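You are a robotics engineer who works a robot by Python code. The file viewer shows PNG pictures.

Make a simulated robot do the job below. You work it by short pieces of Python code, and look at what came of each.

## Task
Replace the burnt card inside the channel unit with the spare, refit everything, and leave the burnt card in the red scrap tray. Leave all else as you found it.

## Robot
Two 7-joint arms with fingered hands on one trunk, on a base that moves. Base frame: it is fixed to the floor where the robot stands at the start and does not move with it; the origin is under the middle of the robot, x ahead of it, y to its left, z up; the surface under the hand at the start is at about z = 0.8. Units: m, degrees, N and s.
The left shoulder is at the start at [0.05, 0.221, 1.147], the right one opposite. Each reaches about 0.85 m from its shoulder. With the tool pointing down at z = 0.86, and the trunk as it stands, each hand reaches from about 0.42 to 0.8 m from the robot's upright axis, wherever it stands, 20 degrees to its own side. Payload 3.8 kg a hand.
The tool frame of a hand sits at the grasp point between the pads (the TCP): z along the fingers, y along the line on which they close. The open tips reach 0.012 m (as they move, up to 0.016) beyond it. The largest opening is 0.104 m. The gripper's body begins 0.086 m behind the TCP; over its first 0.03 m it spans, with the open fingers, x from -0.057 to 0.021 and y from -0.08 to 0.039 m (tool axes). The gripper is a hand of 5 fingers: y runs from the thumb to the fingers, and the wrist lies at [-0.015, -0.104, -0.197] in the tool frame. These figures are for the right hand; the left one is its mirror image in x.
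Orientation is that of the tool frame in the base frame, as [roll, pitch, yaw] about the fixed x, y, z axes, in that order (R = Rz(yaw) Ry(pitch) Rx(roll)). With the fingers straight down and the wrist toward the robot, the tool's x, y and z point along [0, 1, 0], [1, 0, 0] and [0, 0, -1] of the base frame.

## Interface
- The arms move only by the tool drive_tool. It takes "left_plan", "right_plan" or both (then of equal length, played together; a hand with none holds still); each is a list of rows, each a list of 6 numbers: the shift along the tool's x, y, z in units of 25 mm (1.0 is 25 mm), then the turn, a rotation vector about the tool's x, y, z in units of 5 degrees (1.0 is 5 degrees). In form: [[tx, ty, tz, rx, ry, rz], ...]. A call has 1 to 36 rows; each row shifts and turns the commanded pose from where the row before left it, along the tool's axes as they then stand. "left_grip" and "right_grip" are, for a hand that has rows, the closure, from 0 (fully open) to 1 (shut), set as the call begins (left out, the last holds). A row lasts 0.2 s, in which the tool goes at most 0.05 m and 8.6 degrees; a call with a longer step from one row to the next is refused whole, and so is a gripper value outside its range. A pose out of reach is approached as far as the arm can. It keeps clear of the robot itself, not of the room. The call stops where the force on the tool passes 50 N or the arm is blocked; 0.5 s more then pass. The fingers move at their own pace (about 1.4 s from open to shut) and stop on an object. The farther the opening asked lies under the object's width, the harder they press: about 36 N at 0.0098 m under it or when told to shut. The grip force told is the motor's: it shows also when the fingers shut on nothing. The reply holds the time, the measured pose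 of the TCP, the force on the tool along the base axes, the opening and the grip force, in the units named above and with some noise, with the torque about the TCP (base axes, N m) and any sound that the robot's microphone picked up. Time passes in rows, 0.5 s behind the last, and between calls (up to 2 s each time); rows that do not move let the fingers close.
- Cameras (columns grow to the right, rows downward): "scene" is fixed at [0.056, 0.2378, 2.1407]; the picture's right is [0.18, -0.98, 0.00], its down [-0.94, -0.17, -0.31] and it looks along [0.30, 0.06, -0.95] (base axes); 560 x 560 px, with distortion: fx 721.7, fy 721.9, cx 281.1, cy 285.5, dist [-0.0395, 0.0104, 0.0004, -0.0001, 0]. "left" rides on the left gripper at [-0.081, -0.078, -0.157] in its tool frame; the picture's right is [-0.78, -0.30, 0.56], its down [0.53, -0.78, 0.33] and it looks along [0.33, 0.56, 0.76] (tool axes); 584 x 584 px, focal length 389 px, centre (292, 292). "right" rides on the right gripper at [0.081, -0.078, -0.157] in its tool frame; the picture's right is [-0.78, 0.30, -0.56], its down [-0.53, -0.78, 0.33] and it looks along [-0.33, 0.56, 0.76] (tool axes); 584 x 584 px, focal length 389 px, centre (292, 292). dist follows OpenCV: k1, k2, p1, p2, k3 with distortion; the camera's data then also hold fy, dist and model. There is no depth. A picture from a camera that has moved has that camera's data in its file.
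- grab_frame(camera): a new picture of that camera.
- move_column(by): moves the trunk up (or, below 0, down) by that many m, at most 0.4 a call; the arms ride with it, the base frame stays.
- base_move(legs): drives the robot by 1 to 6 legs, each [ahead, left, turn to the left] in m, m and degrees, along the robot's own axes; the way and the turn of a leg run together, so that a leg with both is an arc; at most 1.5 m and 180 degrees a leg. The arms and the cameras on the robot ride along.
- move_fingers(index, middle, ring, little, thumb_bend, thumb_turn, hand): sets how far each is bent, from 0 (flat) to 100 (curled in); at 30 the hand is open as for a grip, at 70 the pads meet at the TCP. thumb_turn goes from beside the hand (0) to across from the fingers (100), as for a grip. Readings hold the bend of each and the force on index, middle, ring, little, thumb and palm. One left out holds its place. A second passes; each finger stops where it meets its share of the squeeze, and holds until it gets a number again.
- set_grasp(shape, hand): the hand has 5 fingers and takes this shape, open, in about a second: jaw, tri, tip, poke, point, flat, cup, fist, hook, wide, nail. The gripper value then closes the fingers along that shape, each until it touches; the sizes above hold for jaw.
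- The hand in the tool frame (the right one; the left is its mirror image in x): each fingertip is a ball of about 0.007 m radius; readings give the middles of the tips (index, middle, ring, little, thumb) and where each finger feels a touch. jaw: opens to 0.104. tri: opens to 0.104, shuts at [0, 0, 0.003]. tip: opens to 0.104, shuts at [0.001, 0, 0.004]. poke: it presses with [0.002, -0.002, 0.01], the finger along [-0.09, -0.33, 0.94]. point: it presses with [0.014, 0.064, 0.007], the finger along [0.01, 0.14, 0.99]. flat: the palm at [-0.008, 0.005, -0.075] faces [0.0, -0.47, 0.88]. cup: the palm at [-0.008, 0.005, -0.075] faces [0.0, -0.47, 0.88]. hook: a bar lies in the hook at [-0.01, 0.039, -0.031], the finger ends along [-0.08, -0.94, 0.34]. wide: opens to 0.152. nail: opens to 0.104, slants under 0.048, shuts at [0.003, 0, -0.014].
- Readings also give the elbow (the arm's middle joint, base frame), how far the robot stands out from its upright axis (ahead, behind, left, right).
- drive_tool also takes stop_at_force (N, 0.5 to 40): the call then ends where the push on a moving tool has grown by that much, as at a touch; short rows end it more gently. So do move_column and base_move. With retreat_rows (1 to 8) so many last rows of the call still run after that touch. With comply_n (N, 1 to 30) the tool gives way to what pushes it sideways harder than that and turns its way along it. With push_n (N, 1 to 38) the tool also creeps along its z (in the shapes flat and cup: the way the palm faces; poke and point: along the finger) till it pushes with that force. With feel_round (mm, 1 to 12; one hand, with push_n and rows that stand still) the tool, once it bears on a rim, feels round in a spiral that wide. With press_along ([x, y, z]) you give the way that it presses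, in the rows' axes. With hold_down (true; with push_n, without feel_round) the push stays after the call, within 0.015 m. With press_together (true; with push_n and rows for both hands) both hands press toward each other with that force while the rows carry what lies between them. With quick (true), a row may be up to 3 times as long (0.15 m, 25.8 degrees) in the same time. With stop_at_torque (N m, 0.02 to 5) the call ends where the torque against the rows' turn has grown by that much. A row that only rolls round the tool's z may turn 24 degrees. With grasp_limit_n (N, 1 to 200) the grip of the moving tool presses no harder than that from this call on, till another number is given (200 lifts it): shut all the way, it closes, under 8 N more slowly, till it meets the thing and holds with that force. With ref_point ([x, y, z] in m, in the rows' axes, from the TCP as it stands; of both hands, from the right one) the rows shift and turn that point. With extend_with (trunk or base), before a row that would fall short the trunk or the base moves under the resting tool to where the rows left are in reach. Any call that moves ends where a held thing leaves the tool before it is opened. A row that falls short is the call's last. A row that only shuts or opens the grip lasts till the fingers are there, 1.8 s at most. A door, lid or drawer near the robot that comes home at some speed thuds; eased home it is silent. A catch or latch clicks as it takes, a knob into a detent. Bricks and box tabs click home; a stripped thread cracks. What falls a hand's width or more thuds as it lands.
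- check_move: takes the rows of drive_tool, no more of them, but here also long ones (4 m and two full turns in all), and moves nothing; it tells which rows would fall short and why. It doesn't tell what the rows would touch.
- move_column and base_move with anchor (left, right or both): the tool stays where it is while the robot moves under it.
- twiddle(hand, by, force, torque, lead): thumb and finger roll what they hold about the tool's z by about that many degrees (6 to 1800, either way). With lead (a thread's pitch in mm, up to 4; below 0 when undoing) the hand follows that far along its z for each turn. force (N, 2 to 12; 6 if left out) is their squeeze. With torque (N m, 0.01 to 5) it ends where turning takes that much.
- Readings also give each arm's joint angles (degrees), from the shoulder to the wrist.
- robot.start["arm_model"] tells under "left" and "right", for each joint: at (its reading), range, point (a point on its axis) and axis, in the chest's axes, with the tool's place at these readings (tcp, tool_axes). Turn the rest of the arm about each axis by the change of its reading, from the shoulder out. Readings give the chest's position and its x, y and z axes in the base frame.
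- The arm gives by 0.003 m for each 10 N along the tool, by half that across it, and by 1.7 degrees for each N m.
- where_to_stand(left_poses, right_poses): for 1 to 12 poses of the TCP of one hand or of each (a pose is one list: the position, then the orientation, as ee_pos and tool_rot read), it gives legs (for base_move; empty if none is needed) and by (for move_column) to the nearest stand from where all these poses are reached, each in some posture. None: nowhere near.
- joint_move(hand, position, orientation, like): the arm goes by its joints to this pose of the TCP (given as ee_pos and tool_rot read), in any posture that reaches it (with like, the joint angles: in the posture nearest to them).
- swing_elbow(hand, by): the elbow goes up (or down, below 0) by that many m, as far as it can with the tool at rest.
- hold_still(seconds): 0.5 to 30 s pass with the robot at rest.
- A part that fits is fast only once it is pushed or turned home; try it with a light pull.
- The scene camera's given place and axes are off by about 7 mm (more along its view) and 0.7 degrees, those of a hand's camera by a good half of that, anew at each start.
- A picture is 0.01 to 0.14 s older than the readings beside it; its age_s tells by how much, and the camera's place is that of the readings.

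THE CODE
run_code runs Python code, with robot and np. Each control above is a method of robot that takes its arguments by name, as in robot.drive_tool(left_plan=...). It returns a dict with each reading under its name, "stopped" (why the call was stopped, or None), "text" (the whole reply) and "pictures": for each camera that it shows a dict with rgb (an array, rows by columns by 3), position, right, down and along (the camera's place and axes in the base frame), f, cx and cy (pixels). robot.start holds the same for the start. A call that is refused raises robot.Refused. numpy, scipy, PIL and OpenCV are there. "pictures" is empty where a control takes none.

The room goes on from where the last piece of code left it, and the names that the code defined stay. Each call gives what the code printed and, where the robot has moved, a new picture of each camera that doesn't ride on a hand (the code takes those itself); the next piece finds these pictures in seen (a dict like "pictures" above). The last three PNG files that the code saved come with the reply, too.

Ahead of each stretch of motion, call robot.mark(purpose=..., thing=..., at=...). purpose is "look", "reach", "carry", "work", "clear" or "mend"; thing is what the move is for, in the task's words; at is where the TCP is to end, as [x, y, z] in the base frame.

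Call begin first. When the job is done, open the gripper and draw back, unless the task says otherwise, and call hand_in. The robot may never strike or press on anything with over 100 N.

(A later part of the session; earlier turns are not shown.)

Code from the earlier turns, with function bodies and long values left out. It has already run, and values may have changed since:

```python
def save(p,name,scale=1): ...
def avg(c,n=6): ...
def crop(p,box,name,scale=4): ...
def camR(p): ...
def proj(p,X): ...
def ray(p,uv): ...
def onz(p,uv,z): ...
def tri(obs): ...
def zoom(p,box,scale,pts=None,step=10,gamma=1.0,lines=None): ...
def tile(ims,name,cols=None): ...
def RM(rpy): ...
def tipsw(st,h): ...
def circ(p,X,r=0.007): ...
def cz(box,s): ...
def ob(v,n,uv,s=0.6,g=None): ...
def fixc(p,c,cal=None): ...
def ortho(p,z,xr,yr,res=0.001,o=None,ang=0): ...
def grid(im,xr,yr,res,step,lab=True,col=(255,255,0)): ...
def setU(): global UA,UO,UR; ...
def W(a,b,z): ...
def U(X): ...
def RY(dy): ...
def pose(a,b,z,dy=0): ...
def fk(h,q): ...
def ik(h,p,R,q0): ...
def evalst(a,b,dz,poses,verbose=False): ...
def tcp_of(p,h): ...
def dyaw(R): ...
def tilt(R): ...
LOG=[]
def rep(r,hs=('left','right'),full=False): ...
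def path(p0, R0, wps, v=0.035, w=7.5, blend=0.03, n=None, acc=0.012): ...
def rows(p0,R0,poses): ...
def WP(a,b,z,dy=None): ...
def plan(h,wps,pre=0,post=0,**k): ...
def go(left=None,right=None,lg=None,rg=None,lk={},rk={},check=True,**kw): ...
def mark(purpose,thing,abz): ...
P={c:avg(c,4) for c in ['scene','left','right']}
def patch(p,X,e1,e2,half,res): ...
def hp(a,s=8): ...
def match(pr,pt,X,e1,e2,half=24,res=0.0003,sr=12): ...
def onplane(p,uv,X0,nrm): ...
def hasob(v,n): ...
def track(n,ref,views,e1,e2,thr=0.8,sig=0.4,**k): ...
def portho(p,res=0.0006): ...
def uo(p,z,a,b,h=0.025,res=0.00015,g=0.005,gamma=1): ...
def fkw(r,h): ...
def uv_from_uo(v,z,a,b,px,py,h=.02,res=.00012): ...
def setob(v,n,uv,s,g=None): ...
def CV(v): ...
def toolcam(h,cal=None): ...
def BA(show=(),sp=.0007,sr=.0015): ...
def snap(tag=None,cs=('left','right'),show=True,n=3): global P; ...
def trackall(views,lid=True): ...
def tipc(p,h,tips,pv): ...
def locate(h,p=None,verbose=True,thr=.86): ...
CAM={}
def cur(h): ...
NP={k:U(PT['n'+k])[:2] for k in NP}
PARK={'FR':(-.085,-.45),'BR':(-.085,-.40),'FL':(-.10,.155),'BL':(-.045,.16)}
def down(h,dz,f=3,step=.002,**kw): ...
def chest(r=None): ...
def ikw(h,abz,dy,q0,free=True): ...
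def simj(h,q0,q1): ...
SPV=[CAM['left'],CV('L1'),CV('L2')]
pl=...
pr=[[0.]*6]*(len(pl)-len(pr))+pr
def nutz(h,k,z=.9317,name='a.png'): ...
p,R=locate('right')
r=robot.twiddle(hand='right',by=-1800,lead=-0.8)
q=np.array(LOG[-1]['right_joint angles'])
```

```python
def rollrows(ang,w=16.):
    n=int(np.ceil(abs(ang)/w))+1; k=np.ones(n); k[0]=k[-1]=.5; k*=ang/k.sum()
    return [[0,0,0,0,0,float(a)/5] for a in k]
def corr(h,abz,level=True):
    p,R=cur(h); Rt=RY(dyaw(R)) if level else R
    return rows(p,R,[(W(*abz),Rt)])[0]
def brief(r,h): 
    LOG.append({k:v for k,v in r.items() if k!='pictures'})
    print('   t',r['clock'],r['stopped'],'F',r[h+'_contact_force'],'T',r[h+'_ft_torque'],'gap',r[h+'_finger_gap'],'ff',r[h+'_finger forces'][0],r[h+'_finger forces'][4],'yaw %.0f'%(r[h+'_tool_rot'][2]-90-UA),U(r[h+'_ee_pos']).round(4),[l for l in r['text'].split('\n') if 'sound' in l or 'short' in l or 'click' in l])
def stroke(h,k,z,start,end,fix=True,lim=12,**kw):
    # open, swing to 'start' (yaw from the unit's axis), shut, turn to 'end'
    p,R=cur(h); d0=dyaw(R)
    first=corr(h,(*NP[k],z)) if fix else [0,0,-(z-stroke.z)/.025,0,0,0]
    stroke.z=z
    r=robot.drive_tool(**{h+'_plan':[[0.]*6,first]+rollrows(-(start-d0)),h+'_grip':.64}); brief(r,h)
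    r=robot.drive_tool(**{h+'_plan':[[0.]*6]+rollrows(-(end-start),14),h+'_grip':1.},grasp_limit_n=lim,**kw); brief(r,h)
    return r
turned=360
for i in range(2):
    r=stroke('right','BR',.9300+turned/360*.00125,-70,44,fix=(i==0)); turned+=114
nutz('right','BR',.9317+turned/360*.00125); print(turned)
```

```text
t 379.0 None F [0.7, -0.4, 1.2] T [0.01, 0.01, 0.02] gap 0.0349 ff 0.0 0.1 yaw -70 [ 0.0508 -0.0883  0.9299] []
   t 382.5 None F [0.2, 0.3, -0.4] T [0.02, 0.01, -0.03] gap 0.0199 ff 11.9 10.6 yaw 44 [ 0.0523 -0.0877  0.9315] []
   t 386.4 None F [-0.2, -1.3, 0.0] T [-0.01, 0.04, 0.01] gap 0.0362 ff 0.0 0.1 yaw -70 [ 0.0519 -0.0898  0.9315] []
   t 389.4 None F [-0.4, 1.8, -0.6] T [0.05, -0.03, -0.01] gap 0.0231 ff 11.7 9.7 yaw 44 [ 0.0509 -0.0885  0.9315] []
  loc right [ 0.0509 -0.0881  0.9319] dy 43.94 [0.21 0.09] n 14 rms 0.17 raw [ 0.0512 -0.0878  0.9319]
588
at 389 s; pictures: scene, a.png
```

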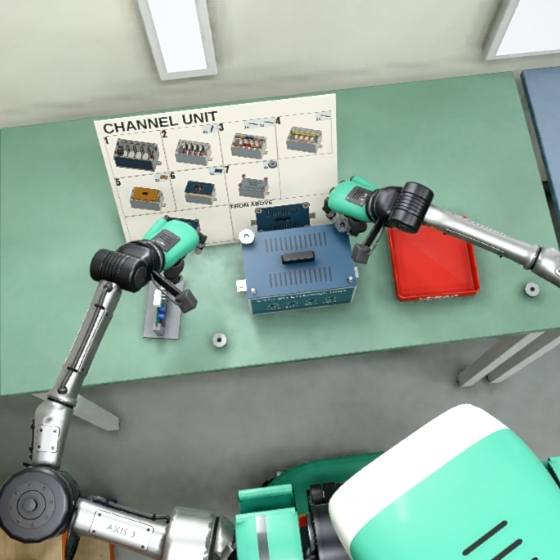

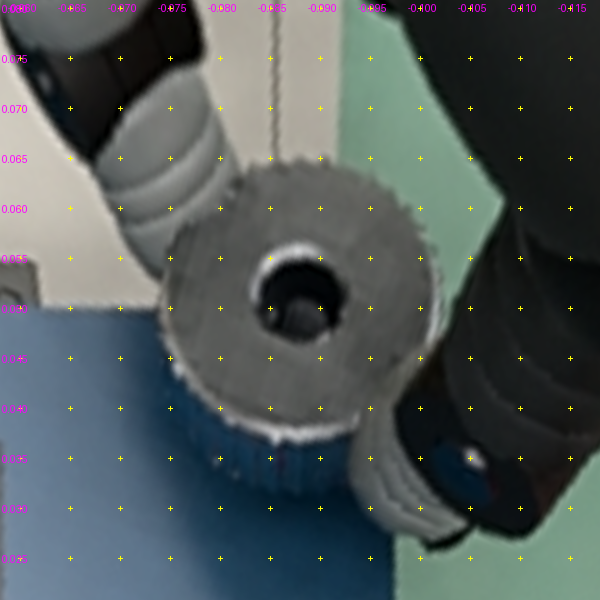

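```python
for i in range(9):
    r=stroke('right','BR',.9300+turned/360*.00125,-70,44,fix=False); turned+=114
    if r['stopped'] or r['right_finger_gap']<.015: break
print(turned)
nutz('right','BR',.9317+turned/360*.00125,'b.png')
if not r['stopped']:
    r=robot.drive_tool(right_plan=[[0,0,-.003/.025,0,0,0]]*4,stop_at_force=5); rep(r,['right'])
nutz('right','BR',.9317+turned/360*.00125+.012); locate('left'); zoom(P['left'],(330,0,500,90),6).save('c.png')
```

```text
t 392.9 None F [-0.5, -0.9, 0.5] T [0.01, -0.01, 0.03] gap 0.0377 ff 0.1 0.0 yaw -70 [ 0.0492 -0.0899  0.9312] []
   t 396.4 None F [1.7, 3.4, 0.3] T [0.07, 0.0, -0.03] gap 0.0182 ff 12.6 9.6 yaw 44 [ 0.0516 -0.0869  0.9328] []
   t 400.0 None F [0.0, -0.1, 0.4] T [0.01, 0.05, -0.01] gap 0.0383 ff 0.0 0.0 yaw -70 [ 0.052  -0.0887  0.9317] []
   t 403.5 None F [1.8, 1.8, 0.5] T [-0.02, -0.05, 0.0] gap 0.0223 ff 12.1 9.7 yaw 44 [ 0.0519 -0.0883  0.9324] []
   t 407.1 None F [-0.2, 0.1, 1.4] T [0.01, 0.0, 0.01] gap 0.0374 ff 0.0 0.0 yaw -70 [ 0.0506 -0.0883  0.9317] []
   t 410.2 None F [2.4, 0.6, 0.3] T [0.06, -0.01, 0.0] gap 0.0209 ff 11.7 10.3 yaw 44 [ 0.0519 -0.0878  0.9307] []
   t 413.7 None F [0.6, 0.2, 0.8] T [-0.01, 0.0, -0.01] gap 0.0376 ff 0.0 0.0 yaw -70 [ 0.0497 -0.0892  0.9333] []
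   t 416.8 None F [1.7, -0.6, 0.9] T [0.01, -0.01, -0.02] gap 0.0223 ff 11.4 9.7 yaw 44 [ 0.0525 -0.0886  0.9337] []
   t 420.6 None F [0.4, 0.5, -0.3] T [0.02, 0.0, 0.0] gap 0.0371 ff 0.0 0.0 yaw -70 [ 0.0506 -0.0885  0.9331] []
   t 423.7 None F [0.6, 1.8, 0.5] T [0.02, -0.01, -0.01] gap 0.0203 ff 12.3 10.9 yaw 45 [ 0.0505 -0.0874  0.9334] []
   t 427.3 None F [0.4, -0.1, -0.3] T [-0.05, -0.02, -0.04] gap 0.0363 ff 0.1 0.1 yaw -71 [ 0.0509 -0.0886  0.9343] []
   t 430.6 None F [1.6, 1.0, -0.1] T [0.04, 0.0, 0.0] gap 0.0194 ff 9.1 7.4 yaw 43 [ 0.0521 -0.088   0.9344] []
   t 434.2 None F [0.3, 0.1, -0.5] T [0.03, -0.03, -0.01] gap 0.0389 ff 0.1 0.1 yaw -70 [ 0.0506 -0.09    0.9333] []
   t 438.4 None F [1.1, 2.7, 0.2] T [0.02, -0.03, -0.03] gap 0.0228 ff 6.8 4.6 yaw 44 [ 0.0503 -0.0886  0.9343] []
   t 442.6 None F [0.0, 0.3, 0.2] T [-0.01, -0.01, -0.02] gap 0.0379 ff 0.0 0.0 yaw -70 [ 0.0518 -0.0893  0.9355] []
   t 445.8 None F [0.1, 1.8, 1.1] T [0.01, 0.02, 0.02] gap 0.0246 ff 11.7 9.5 yaw 44 [ 0.053  -0.0883  0.9344] []
   t 449.3 None F [1.0, 0.9, 0.6] T [-0.01, 0.01, 0.03] gap 0.0371 ff 0.0 0.0 yaw -71 [ 0.0508 -0.0887  0.9334] []
   t 453.0 None F [0.5, 0.4, -0.1] T [0.04, 0.0, 0.03] gap 0.0198 ff 11.8 11.8 yaw 44 [ 0.0509 -0.0872  0.9352] []
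1614
  loc right [ 0.051  -0.0875  0.9359] dy 43.71 [-0.05  0.09] n 14 rms 0.13 raw [ 0.0511 -0.0881  0.9359]
t 454.1 stopped: None
  > right_touch: [[-0.0014, 0.0129, 0.0037], -, -, -, [0.0015, -0.0128, 0.003]]
  > right joints allow a turn about the tool's z of: [130.0, 0.0]
  right U [ 0.0511 -0.0884  0.9467] dy 43.6 tilt [-0.1  0.1] F [-0.1, 0.4, -0.3] T [0.01, -0.01, -0.01] gap 0.0198 grip 11.8 ff [11.8, 0.1, 0.0, 0.1, 11.8, 0.0] elb [-0.22 -0.43  1.16] q [ 101.   27.  -95.   84.  -97.   51. -163.]
  loc right [ 0.0511 -0.0884  0.9467] dy 43.60 [-0.06  0.09] n 14 rms 0.15 raw [ 0.0513 -0.0899  0.9469]
  loc left [-0.0091  0.1918  0.9897] dy -39.82 [ 0.3  -0.08] n 23 rms 0.17 raw [-0.0083  0.1915  0.9892]
at 454 s; pictures: scene, b.png, a.png, c.png
```

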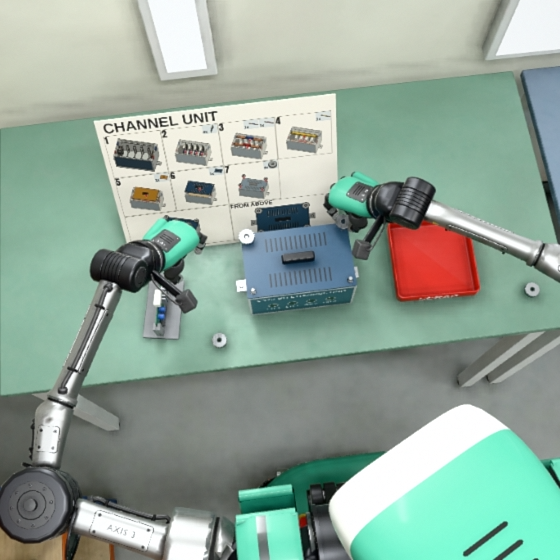

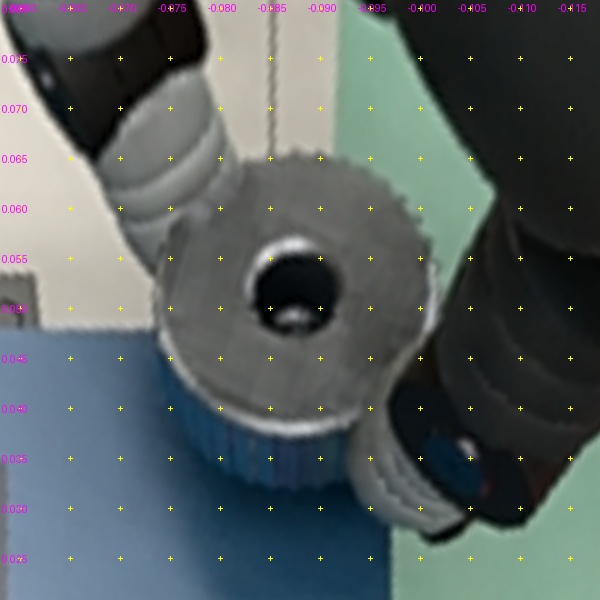

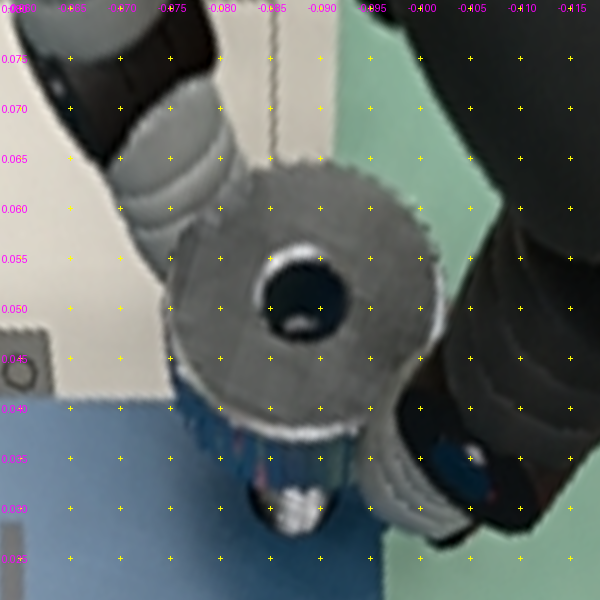

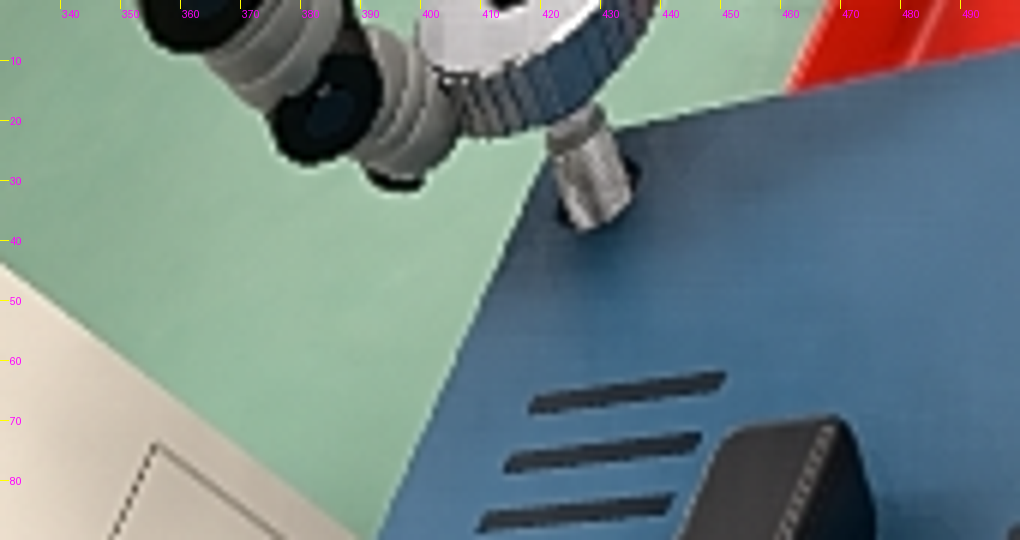

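```python
mark('carry','rear right thumb nut',(*PARK['BR'],.814))
pr=plan('right',[WP(.051,-.088,.975,42),WP(-.07,-.36,.93,12),WP(*PARK['BR'],.87,10),WP(*PARK['BR'],.821,10)],blend=[.02,.06,.03],v=.04)
pl=plan('left',[WP(*NP['BL'],.985,-110),WP(*NP['BL'],.95,-115)],blend=.03,n=len(pr)-2); pl=[[0.]*6]*2+pl
print(len(pl),robot.check_move(left_plan=pl,right_plan=pr)['text'][:300])
r=robot.drive_tool(left_plan=pl,right_plan=pr,left_grip=.6); rep(r)
r=down('right',.012,2.5)
for h in ['left','right']: locate(h)
save(P['left'],'l.png',1.5);save(P['right'],'r.png',1.5)
for s in (1,-1):
    print(s,robot.check_move(left_plan=[[0,0,0,0,0,s*2.]]*26)['text'][:220])
```

```text
14 every row is in reach
left fingertips at the last pose, as now bent (base frame): [[0.518, 0.373, 0.946], [0.531, 0.404, 0.997], [0.548, 0.405, 1.007], [0.559, 0.404, 1.013], [0.526, 0.431, 0.947]]
right fingertips at the last pose, as now bent (base frame): [[0.552, -0.098, 0.817], [0.539, -0.114, 
t 457.4 stopped: None
  > right_touch: [[-0.0016, 0.0126, 0.0041], -, -, -, [0.0009, -0.0134, 0.0037]]
  > left joints allow a turn about the tool's z of: [10.0, -250.0]
  > right joints allow a turn about the tool's z of: [330.0, -10.0]
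  left U [0.0503 0.0867 0.9499] dy -114.8 tilt [-0. -0.] F [0.4, -0.8, -0.2] T [-0.03, 0.01, -0.01] gap 0.0424 grip 0.0 ff [0.0, 0.0, 0.0, 0.1, 0.0, 0.1] elb [-0.22  0.22  1.16] q [  99.   26.  -96.   40.  131.  -95. -100.]
  right U [-0.0846 -0.4021  0.8197] dy 10.3 tilt [-0.  -0.2] F [1.2, 0.2, 0.2] T [0.01, -0.01, -0.01] gap 0.0198 grip 11.7 ff [11.5, 0.0, 0.0, 0.0, 11.5, 0.0] elb [-0.43 -0.61  1.14] q [  88.   84. -105.  121. -132.   40. -134.]
t 459.3 stopped: stopped in row 6 (right hand): the force on the tool changed by as much as was asked; the commanded pose now lies on the row's line, as far along as the tool got
  > right_touch: [[-0.0007, 0.0127, 0.0044], -, -, -, [0.0011, -0.0127, 0.0028]]
  > right joints allow a turn about the tool's z of: [330.0, -10.0]
  > stopped in row 6 (right hand): the force on the tool changed by as much as was asked; the commanded pose now lies on the row's line, as far along as the tool got
  right U [-0.0844 -0.4005  0.8135] dy 10.3 tilt [ 0.  -0.1] F [0.1, 0.8, 0.3] T [0.02, -0.02, 0.0] gap 0.0201 grip 12.3 ff [12.4, 0.0, 0.0, 0.0, 12.0, 0.0] elb [-0.43 -0.61  1.13] q [  87.   83. -105.  121. -133.   39. -133.]
  loc left [0.0503 0.0871 0.9499] dy -114.71 [-0.01  0.02] n 8 rms 0.16 raw [0.0509 0.088  0.949 ]
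  loc right [-0.0844 -0.4005  0.8135] dy 10.34 [ 0.01 -0.12] n 0 rms 0.00 raw [-0.0844 -0.4005  0.8135]
1 left hand would fall short: row 2, 3, 4, 5, 6, 7, 8, 9, 10, 11, 12, 13, 14, 15, 16, 17, 18, 19, 20, 21, 22, 23, 24, 25, 26 (row 2: the arm is stretched; short by 0.001 m and 4.0 degrees; another posture of the arm reache
-1 left hand would fall short: row 26 (row 26: joint 3, 6 at its end (1 is at the shoulder); short by 0.002 m and 5.0 degrees; the last pose is in reach with the trunk moved by -0.05 m; with extend_with the robot looks for
at 459 s; pictures: scene, l.png, r.png
```

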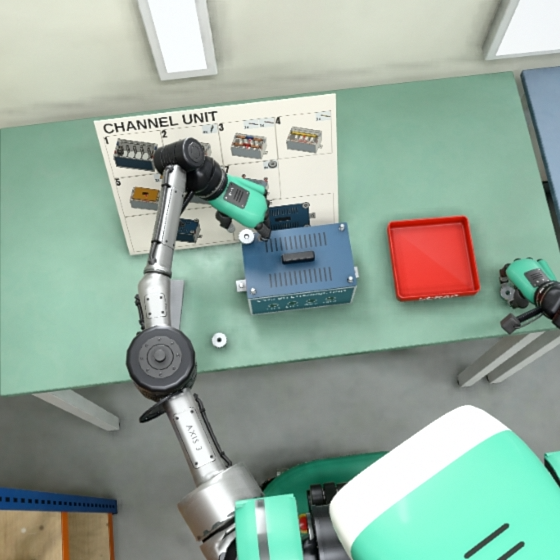

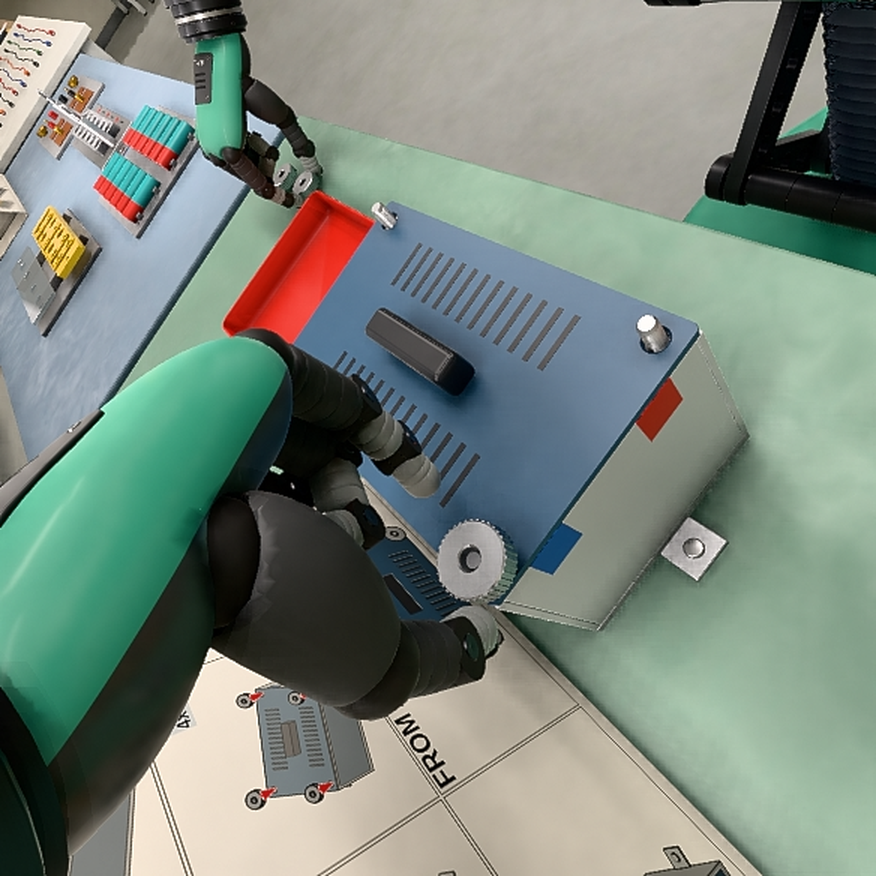

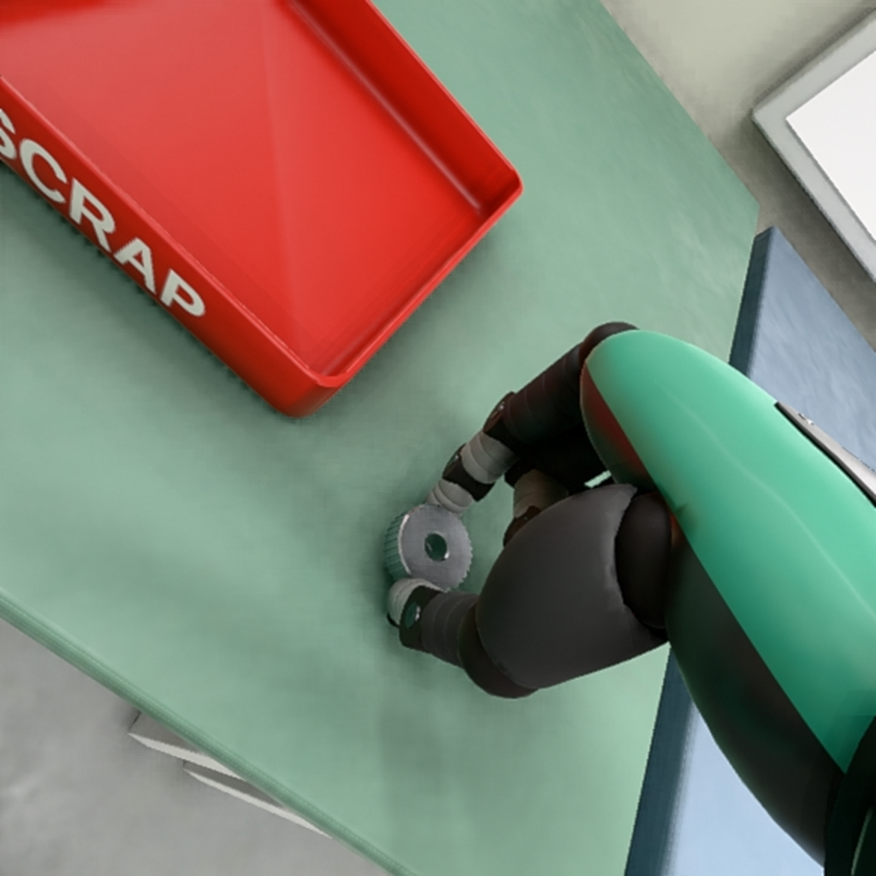

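```python
mark('reach','rear left thumb nut',(*NP['BL'],.930))
r=go(left=[WP(*NP['BL'],.930,-110)],right=[WP(-.0845,-.40,.89,10),WP(-.03,-.25,1.0,5)],lk=dict(v=.01,acc=.005),rk=dict(pre=2,blend=.04),rg=.57)
p,R=locate('left'); assert np.linalg.norm(U(p)-[*NP['BL'],.930])<.002
mark('work','rear left thumb nut: unscrew',(*NP['BL'],.947))
stroke.z=.930
r=robot.drive_tool(left_plan=[[0.]*6]+rollrows(-203,14),left_grip=1.,grasp_limit_n=12); brief(r,'left'); turned=203
r=stroke('left','BL',.9300+turned/360*.00125,-110,93,fix=False); turned+=203
nutz('left','BL',.9317+turned/360*.00125); locate('right'); save(P['right'],'r.png',1.5)
```

```text
t 462.2 stopped: None
  > left joints allow a turn about the tool's z of: [10.0, -240.0]
  > right joints allow a turn about the tool's z of: [320.0, -30.0]
  left U [0.0511 0.0889 0.9301] dy -110.0 tilt [-0.1  0.1] F [-1.4, -0.1, -0.1] T [0.0, -0.01, 0.0] gap 0.0424 grip 0.0 ff [0.0, 0.1, 0.0, 0.0, 0.0, 0.0] elb [-0.22  0.23  1.15] q [ 97.  29. -95.  44. 130. -90. -96.]
  right U [-0.0296 -0.2504  1.0006] dy 4.9 tilt [-0.2 -0.1] F [-0.1, 1.3, -1.1] T [-0.01, 0.01, -0.02] gap 0.0428 grip 0.1 ff [0.0, 0.0, 0.0, 0.0, 0.0, 0.0] elb [-0.31 -0.55  1.18] q [ 105.   57.  -91.  119. -115.   74. -119.]
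  loc left [0.0511 0.0889 0.9301] dy -109.96 [-0.13  0.06] n 6 rms 0.22 raw [0.051  0.0888 0.9302]
   t 466.8 None F [1.3, 0.9, 1.1] T [0.03, 0.04, 0.0] gap 0.0216 ff 11.2 11.0 yaw -267 [0.0513 0.0885 0.9318] []
   t 471.3 None F [-0.2, -0.3, -0.1] T [-0.03, 0.0, 0.02] gap 0.0376 ff 0.0 0.0 yaw -110 [0.0517 0.0872 0.9312] []
   t 475.9 None F [1.3, 2.3, 2.4] T [0.05, 0.02, -0.03] gap 0.0217 ff 11.9 10.8 yaw -267 [0.0505 0.0893 0.9319] []
  loc left [0.0506 0.0892 0.9311] dy 92.77 [-0.02 -0.19] n 6 rms 0.37 raw [0.0511 0.0898 0.9321]
  loc right [-0.029  -0.25    1.0001] dy 4.90 [-0.18 -0.24] n 1 rms 0.09 raw [-0.0298 -0.2509  0.9993]
at 476 s; pictures: scene, a.png, r.png
```

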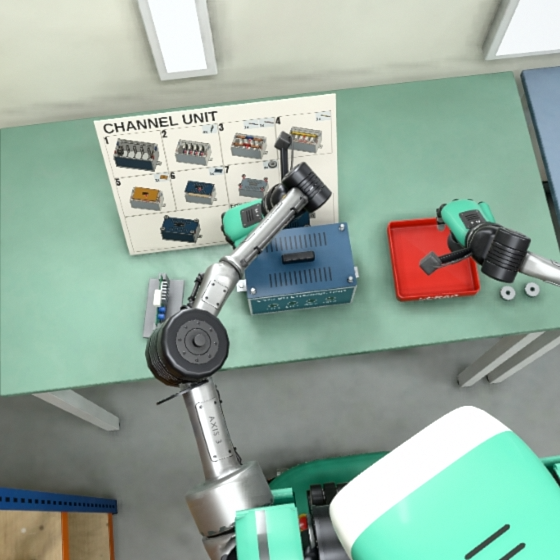

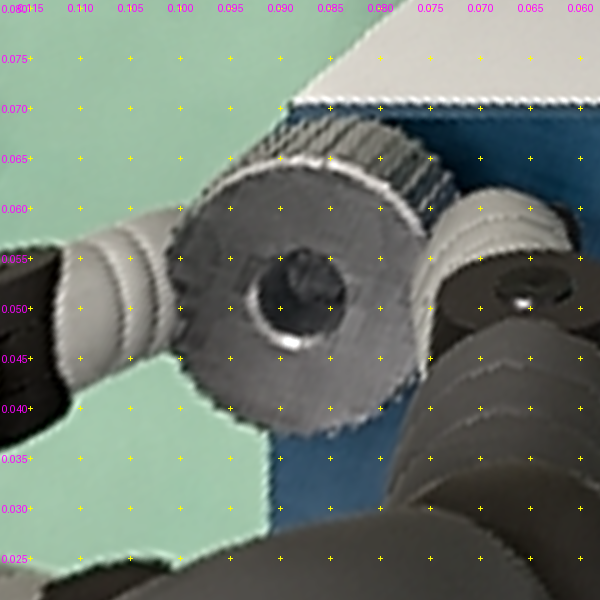

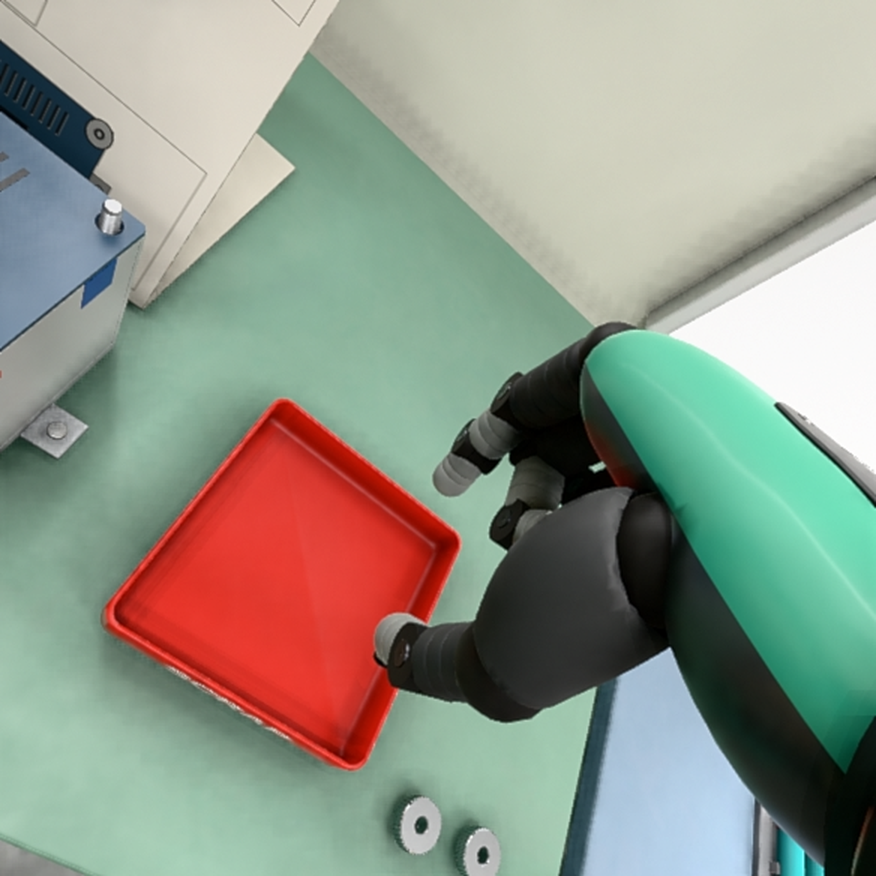

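```python
RV=[CAM['right']]
for i in range(6):
    r=stroke('left','BL',.9300+turned/360*.00125,-110,93,fix=False); turned+=203
    if r['stopped'] or r['left_finger_gap']<.015: break
print(turned)
if not r['stopped']:
    r=robot.drive_tool(left_plan=[[0,0,-.003/.025,0,0,0]]*4,stop_at_force=5); rep(r,['left'])
nutz('left','BL',.9317+turned/360*.00125+.012)
tile([uo(CV(v),z,0,0,h=(.025,.045),res=.00012,g=.005,gamma=.6) for z in (.917,.935) for v in ['L2','R2']],'b.png',2)
```

```text
t 480.7 None F [-0.6, -0.1, 0.2] T [0.0, 0.02, 0.0] gap 0.0402 ff 0.0 0.0 yaw -110 [0.0522 0.0883 0.9324] []
   t 485.6 None F [0.9, 1.0, 0.7] T [-0.01, -0.02, 0.0] gap 0.0252 ff 5.2 4.3 yaw -267 [0.0511 0.0882 0.9316] []
   t 490.4 None F [-0.1, -0.9, -0.8] T [0.01, 0.01, -0.01] gap 0.0379 ff 0.0 0.1 yaw -110 [0.0523 0.0902 0.9312] []
   t 495.2 None F [2.5, -1.0, 0.8] T [0.03, 0.03, -0.03] gap 0.0208 ff 11.4 12.2 yaw -267 [0.0504 0.0884 0.9322] []
   t 499.8 None F [0.1, -0.5, -0.4] T [0.03, 0.04, 0.0] gap 0.0375 ff 0.1 0.0 yaw -110 [0.0503 0.0887 0.9324] []
   t 504.7 None F [0.1, -0.2, 1.5] T [0.05, -0.02, -0.04] gap 0.0212 ff 6.8 6.3 yaw -267 [0.0523 0.0889 0.9337] []
   t 509.3 None F [0.6, 0.3, -0.1] T [-0.02, 0.0, 0.0] gap 0.0375 ff 0.0 0.1 yaw -110 [0.0514 0.0891 0.9337] []
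   t 514.1 None F [1.3, 3.6, 1.0] T [0.02, 0.02, -0.06] gap 0.0198 ff 12.6 10.9 yaw -267 [0.051  0.0891 0.9343] []
   t 518.7 None F [-0.2, 0.3, 0.8] T [0.0, -0.01, 0.0] gap 0.0401 ff 0.0 0.1 yaw -111 [0.0507 0.0881 0.9358] []
   t 523.2 None F [0.8, 0.9, 1.7] T [0.04, 0.02, -0.01] gap 0.0237 ff 9.9 9.1 yaw -267 [0.0507 0.0881 0.9359] []
   t 527.8 None F [-0.5, -0.4, 0.5] T [0.0, -0.01, -0.01] gap 0.0366 ff 0.0 0.0 yaw -111 [0.0512 0.0879 0.936 ] []
   t 532.4 None F [-0.1, 0.9, -0.4] T [0.02, -0.02, 0.01] gap 0.0178 ff 12.2 11.4 yaw -267 [0.0501 0.0889 0.9349] []
1624
t 533.6 stopped: None
  > left_touch: [[-0.0004, 0.0111, 0.0038], -, -, -, [-0.0008, -0.0145, 0.0031]]
  > left joints allow a turn about the tool's z of: [220.0, -40.0]
  left U [0.0507 0.089  0.947 ] dy 92.6 tilt [ 0. -0.] F [0.1, 1.1, 0.3] T [-0.01, 0.04, -0.02] gap 0.0206 grip 5.3 ff [5.5, 0.0, 0.0, 0.1, 5.5, 0.0] elb [-0.22  0.18  1.22] q [ 113.   17. -118.   67.   88. -102.  136.]
  loc left [0.0508 0.089  0.947 ] dy 92.63 [ 0.01 -0.04] n 7 rms 0.36 raw [0.0526 0.0882 0.9466]
at 534 s; pictures: scene, a.png, b.png
```

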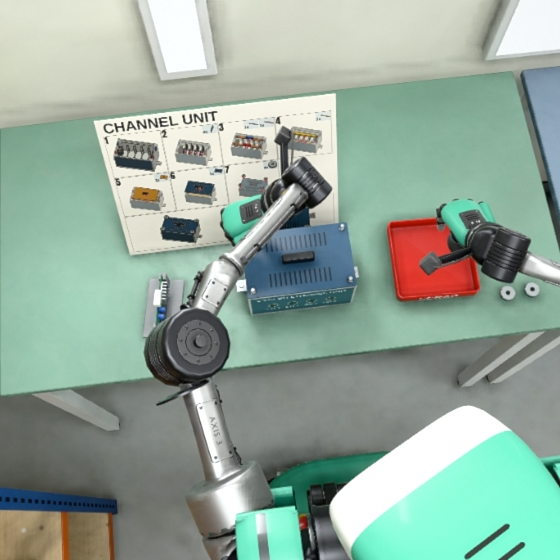

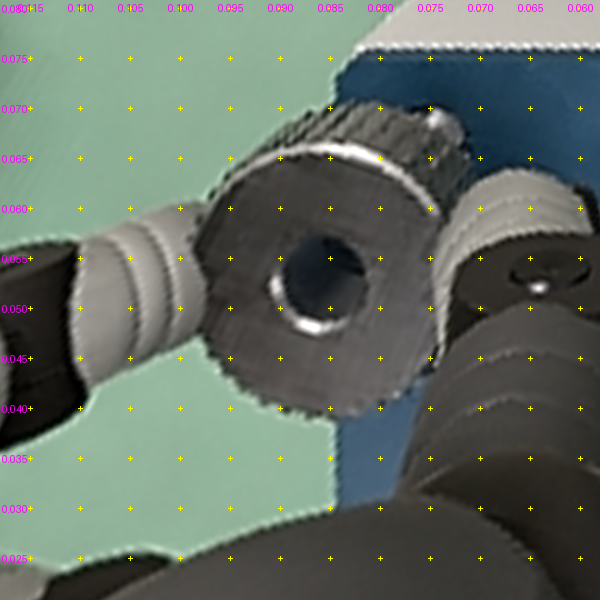

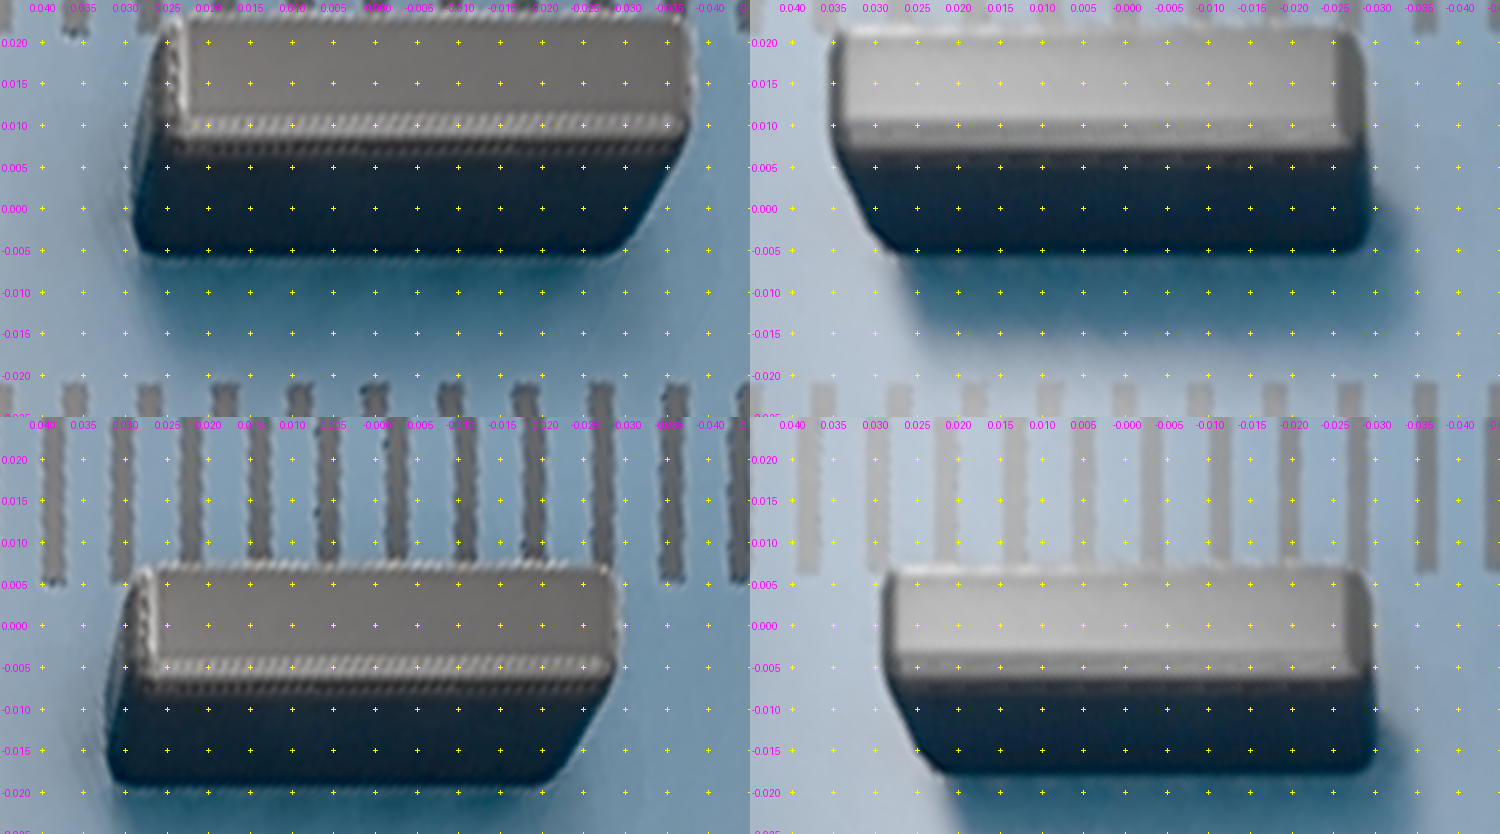

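```python
mark('carry','rear left thumb nut',(*PARK['BL'],.815))
r=robot.set_grasp(shape='tri',hand='right'); print(r['right_fingertips'])
pl=plan('left',[WP(.0508,.089,.975,90),WP(-.02,.16,.975,0),WP(*PARK['BL'],.93,-15),WP(*PARK['BL'],.823,-15)],blend=[.02,.05,.03],v=.035,w=8.2)
pr=plan('right',[WP(0,-.02,1.0,0),WP(0,0,.965,0)],blend=.03)
pr=[[0.]*6]*(len(pl)-len(pr)+2)+pr; pl=pl+[[0.]*6]*2
print(len(pl),robot.check_move(left_plan=pl,right_plan=pr)['text'][:300])
r=robot.drive_tool(left_plan=pl,right_plan=pr,right_grip=.68); rep(r); print(r['right_fingertips'])
r=down('left',.014,2.5)
for h in ['left','right']: locate(h)
save(P['left'],'l.png',1.5);save(P['right'],'r.png',1.5)
```

```text
[[0.0053, 0.0547, 0.0041], [-0.0092, 0.0533, 0.0044], [-0.0248, -0.0066, -0.0544], [-0.0361, -0.0079, -0.0623], [0.0002, -0.0591, 0.0017]]
21 every row is in reach
left fingertips at the last pose, as now bent (base frame): [[0.435, 0.447, 0.82], [0.416, 0.456, 0.882], [0.414, 0.471, 0.889], [0.412, 0.483, 0.894], [0.399, 0.446, 0.821]]
right fingertips at the last pose, as now bent (base frame): [[0.551, 0.326, 0.961], [0.559, 0.31, 0.96
t 540.4 stopped: None
  > left_touch: [[0.0001, 0.0105, 0.0044], -, -, -, [-0.0016, -0.0146, 0.0031]]
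  > left joints allow a turn about the tool's z of: [10.0, -100.0]
  > right joints allow a turn about the tool's z of: [70.0, -50.0]
  left U [-0.0342  0.1614  0.8225] dy -14.9 tilt [-0.  -0.3] F [-0.7, 0.2, -0.9] T [0.02, -0.01, 0.03] gap 0.0195 grip 5.8 ff [5.5, 0.0, 0.0, 0.1, 5.6, 0.0] elb [-0.37  0.39  1.15] q [ 107.   71. -122.  114.   55.  -37.   46.]
  right U [-0.0006 -0.0003  0.9647] dy 0.2 tilt [0.1 0.3] F [-0.2, 0.0, 0.2] T [-0.02, 0.03, 0.02] gap 0.034 grip 0.1 ff [0.0, 0.1, 0.0, 0.0, 0.0, 0.1] elb [-0.2  -0.33  1.17] q [ 102.    8.  -93.   86. -122.   81.  -98.]
[[0.0084, 0.0246, 0.0046], [-0.0087, 0.0242, 0.0036], [-0.0248, -0.0066, -0.0544], [-0.036, -0.0073, -0.0602], [0.0, -0.024, 0.0028]]
t 542.2 stopped: stopped in row 6 (left hand): the force on the tool changed by as much as was asked; the commanded pose now lies on the row's line, as far along as the tool got
  > left_touch: [[0.0, 0.0107, 0.004], -, -, -, [0.0013, -0.0148, 0.0027]]
  > left joints allow a turn about the tool's z of: [10.0, -140.0]
  > stopped in row 6 (left hand): the force on the tool changed by as much as was asked; the commanded pose now lies on the row's line, as far along as the tool got
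  left U [-0.0348  0.1614  0.8144] dy -14.8 tilt [ 0.  -0.2] F [0.6, 0.3, -0.2] T [-0.01, 0.03, 0.01] gap 0.0203 grip 6.3 ff [6.4, 0.1, 0.0, 0.0, 6.5, 0.0] elb [-0.37  0.39  1.15] q [ 105.   71. -122.  113.   54.  -36.   47.]
  loc left [-0.0348  0.1614  0.8144] dy -14.84 [ 0.01 -0.21] n 2 rms 0.59 raw [-0.0336  0.1604  0.8154]
  loc right [-0.0003 -0.      0.9646] dy 0.16 [0.07 0.33] n 12 rms 0.11 raw [ 0.0001 -0.0007  0.9642]
at 542 s; pictures: scene, l.png, r.png
```

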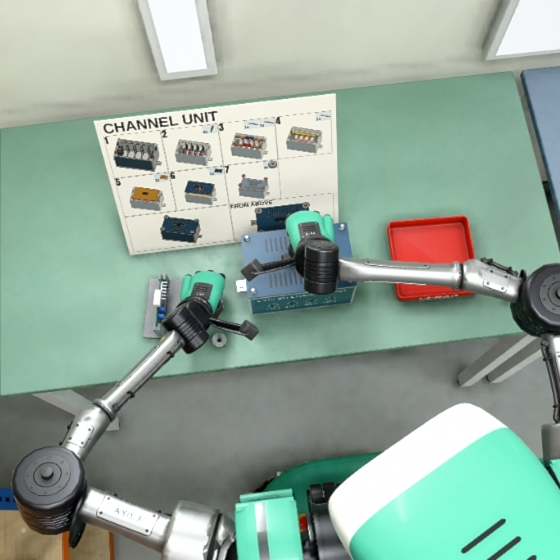

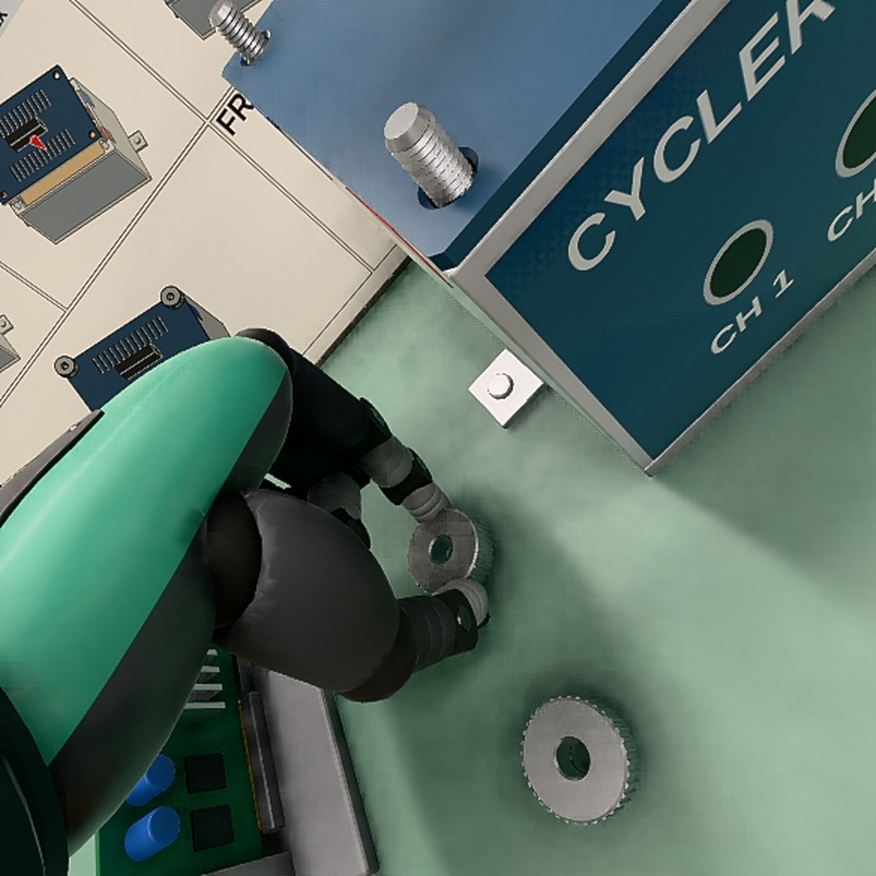

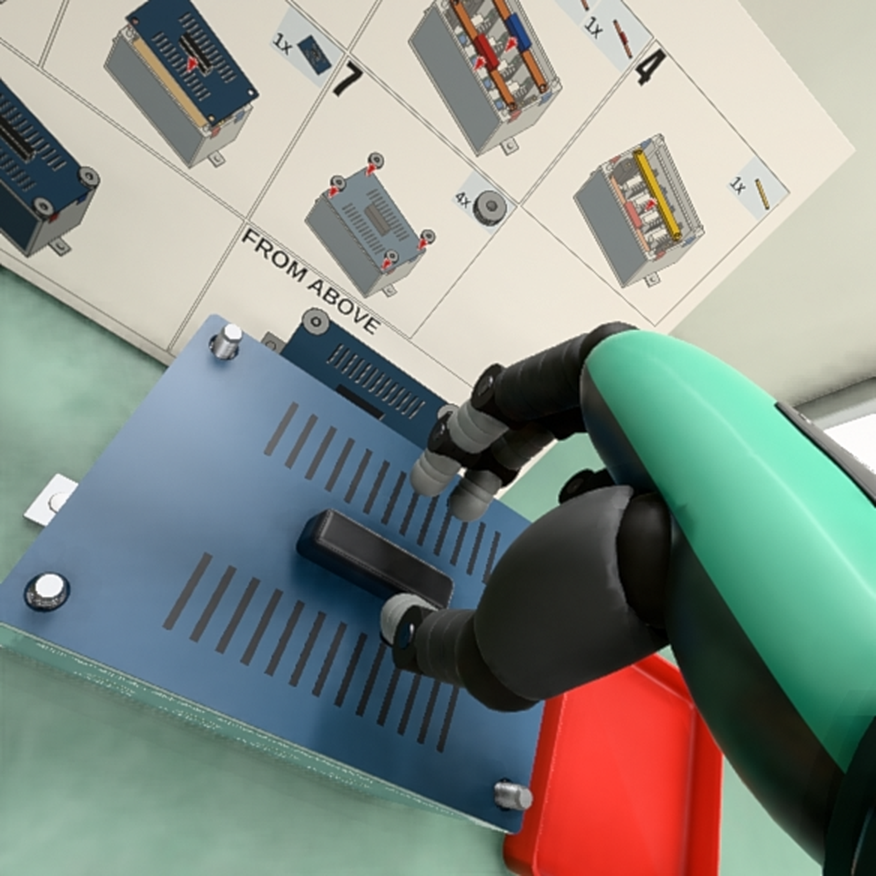

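```python
SPV.append(CAM['left']); RV.append(CAM['right'])
mark('reach','lid of the channel unit',(0,0,.931))
r=go(left=[WP(-.035,.1615,.95,-15),WP(-.03,.19,1.0,-45)],right=[WP(0,0,.931,0)],lk=dict(pre=2,blend=.04),rk=dict(v=.01,acc=.005),lg=.57)
locate('right')
r=robot.drive_tool(right_plan=[[0.]*6]*2,right_grip=1.,grasp_limit_n=22); rep(r,['right']); print(r['right_fingertips'])
G_lid=locate('right'); LIDCAM0=CAM['right']; locate('left')
save(P['left'],'l.png',1.5);save(P['right'],'r.png',1.5)
```

```text
t 545.0 stopped: None
  > left joints allow a turn about the tool's z of: [150.0, -190.0]
  > right joints allow a turn about the tool's z of: [70.0, -50.0]
  left U [-0.0296  0.1887  1.0008] dy -45.1 tilt [0.1 0.3] F [0.1, -0.1, -0.5] T [0.02, 0.03, -0.01] gap 0.0436 grip 0.0 ff [0.0, 0.0, 0.0, 0.0, 0.1, 0.2] elb [-0.4   0.4   1.18] q [ 119.   76. -106.  104.  108.  -58.  -21.]
  right U [-0.001  -0.      0.9319] dy 0.2 tilt [ 0.1 -0.2] F [0.2, -0.2, 0.0] T [0.01, -0.01, 0.0] gap 0.034 grip 0.1 ff [0.0, 0.1, 0.0, 0.1, 0.0, 0.1] elb [-0.2  -0.33  1.16] q [ 100.    7.  -95.   86. -125.   79.  -96.]
  loc right [-0.001  -0.      0.9319] dy 0.18 [ 0.06 -0.22] n 10 rms 0.12 raw [-0.0016 -0.0004  0.9324]
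t 547.2 stopped: None
  > left_mean force: [-0.12, -0.15, -0.22]
  > right_mean force: [0.2, -0.03, 0.08]
  > right_touch: [[0.0092, 0.0091, 0.0045], [-0.0097, 0.0088, 0.0045], -, -, [0.0001, -0.0071, 0.0023]]
  > right joints allow a turn about the tool's z of: [70.0, -50.0]
  right U [-0.0009  0.      0.9315] dy 0.2 tilt [ 0.1 -0.2] F [0.2, -0.2, -0.3] T [0.02, -0.06, 0.0] gap 0.0106 grip 22.0 ff [10.3, 10.4, 0.0, 0.0, 20.6, 0.0] elb [-0.2  -0.33  1.16] q [ 100.    7.  -96.   86. -125.   79.  -96.]
[[0.0097, 0.0141, 0.0039], [-0.009, 0.0122, 0.0036], [-0.0249, -0.0068, -0.0625], [-0.0359, -0.0072, -0.0676], [-0.001, -0.0114, 0.0023]]
  loc right [-0.0009  0.      0.9315] dy 0.20 [ 0.1  -0.23] n 10 rms 0.14 raw [-0.0016 -0.0003  0.9321]
  loc left [-0.0295  0.1887  1.0009] dy -45.18 [0.11 0.39] n 24 rms 0.16 raw [-0.0288  0.1883  1.0004]
at 547 s; pictures: scene, l.png, r.png
```

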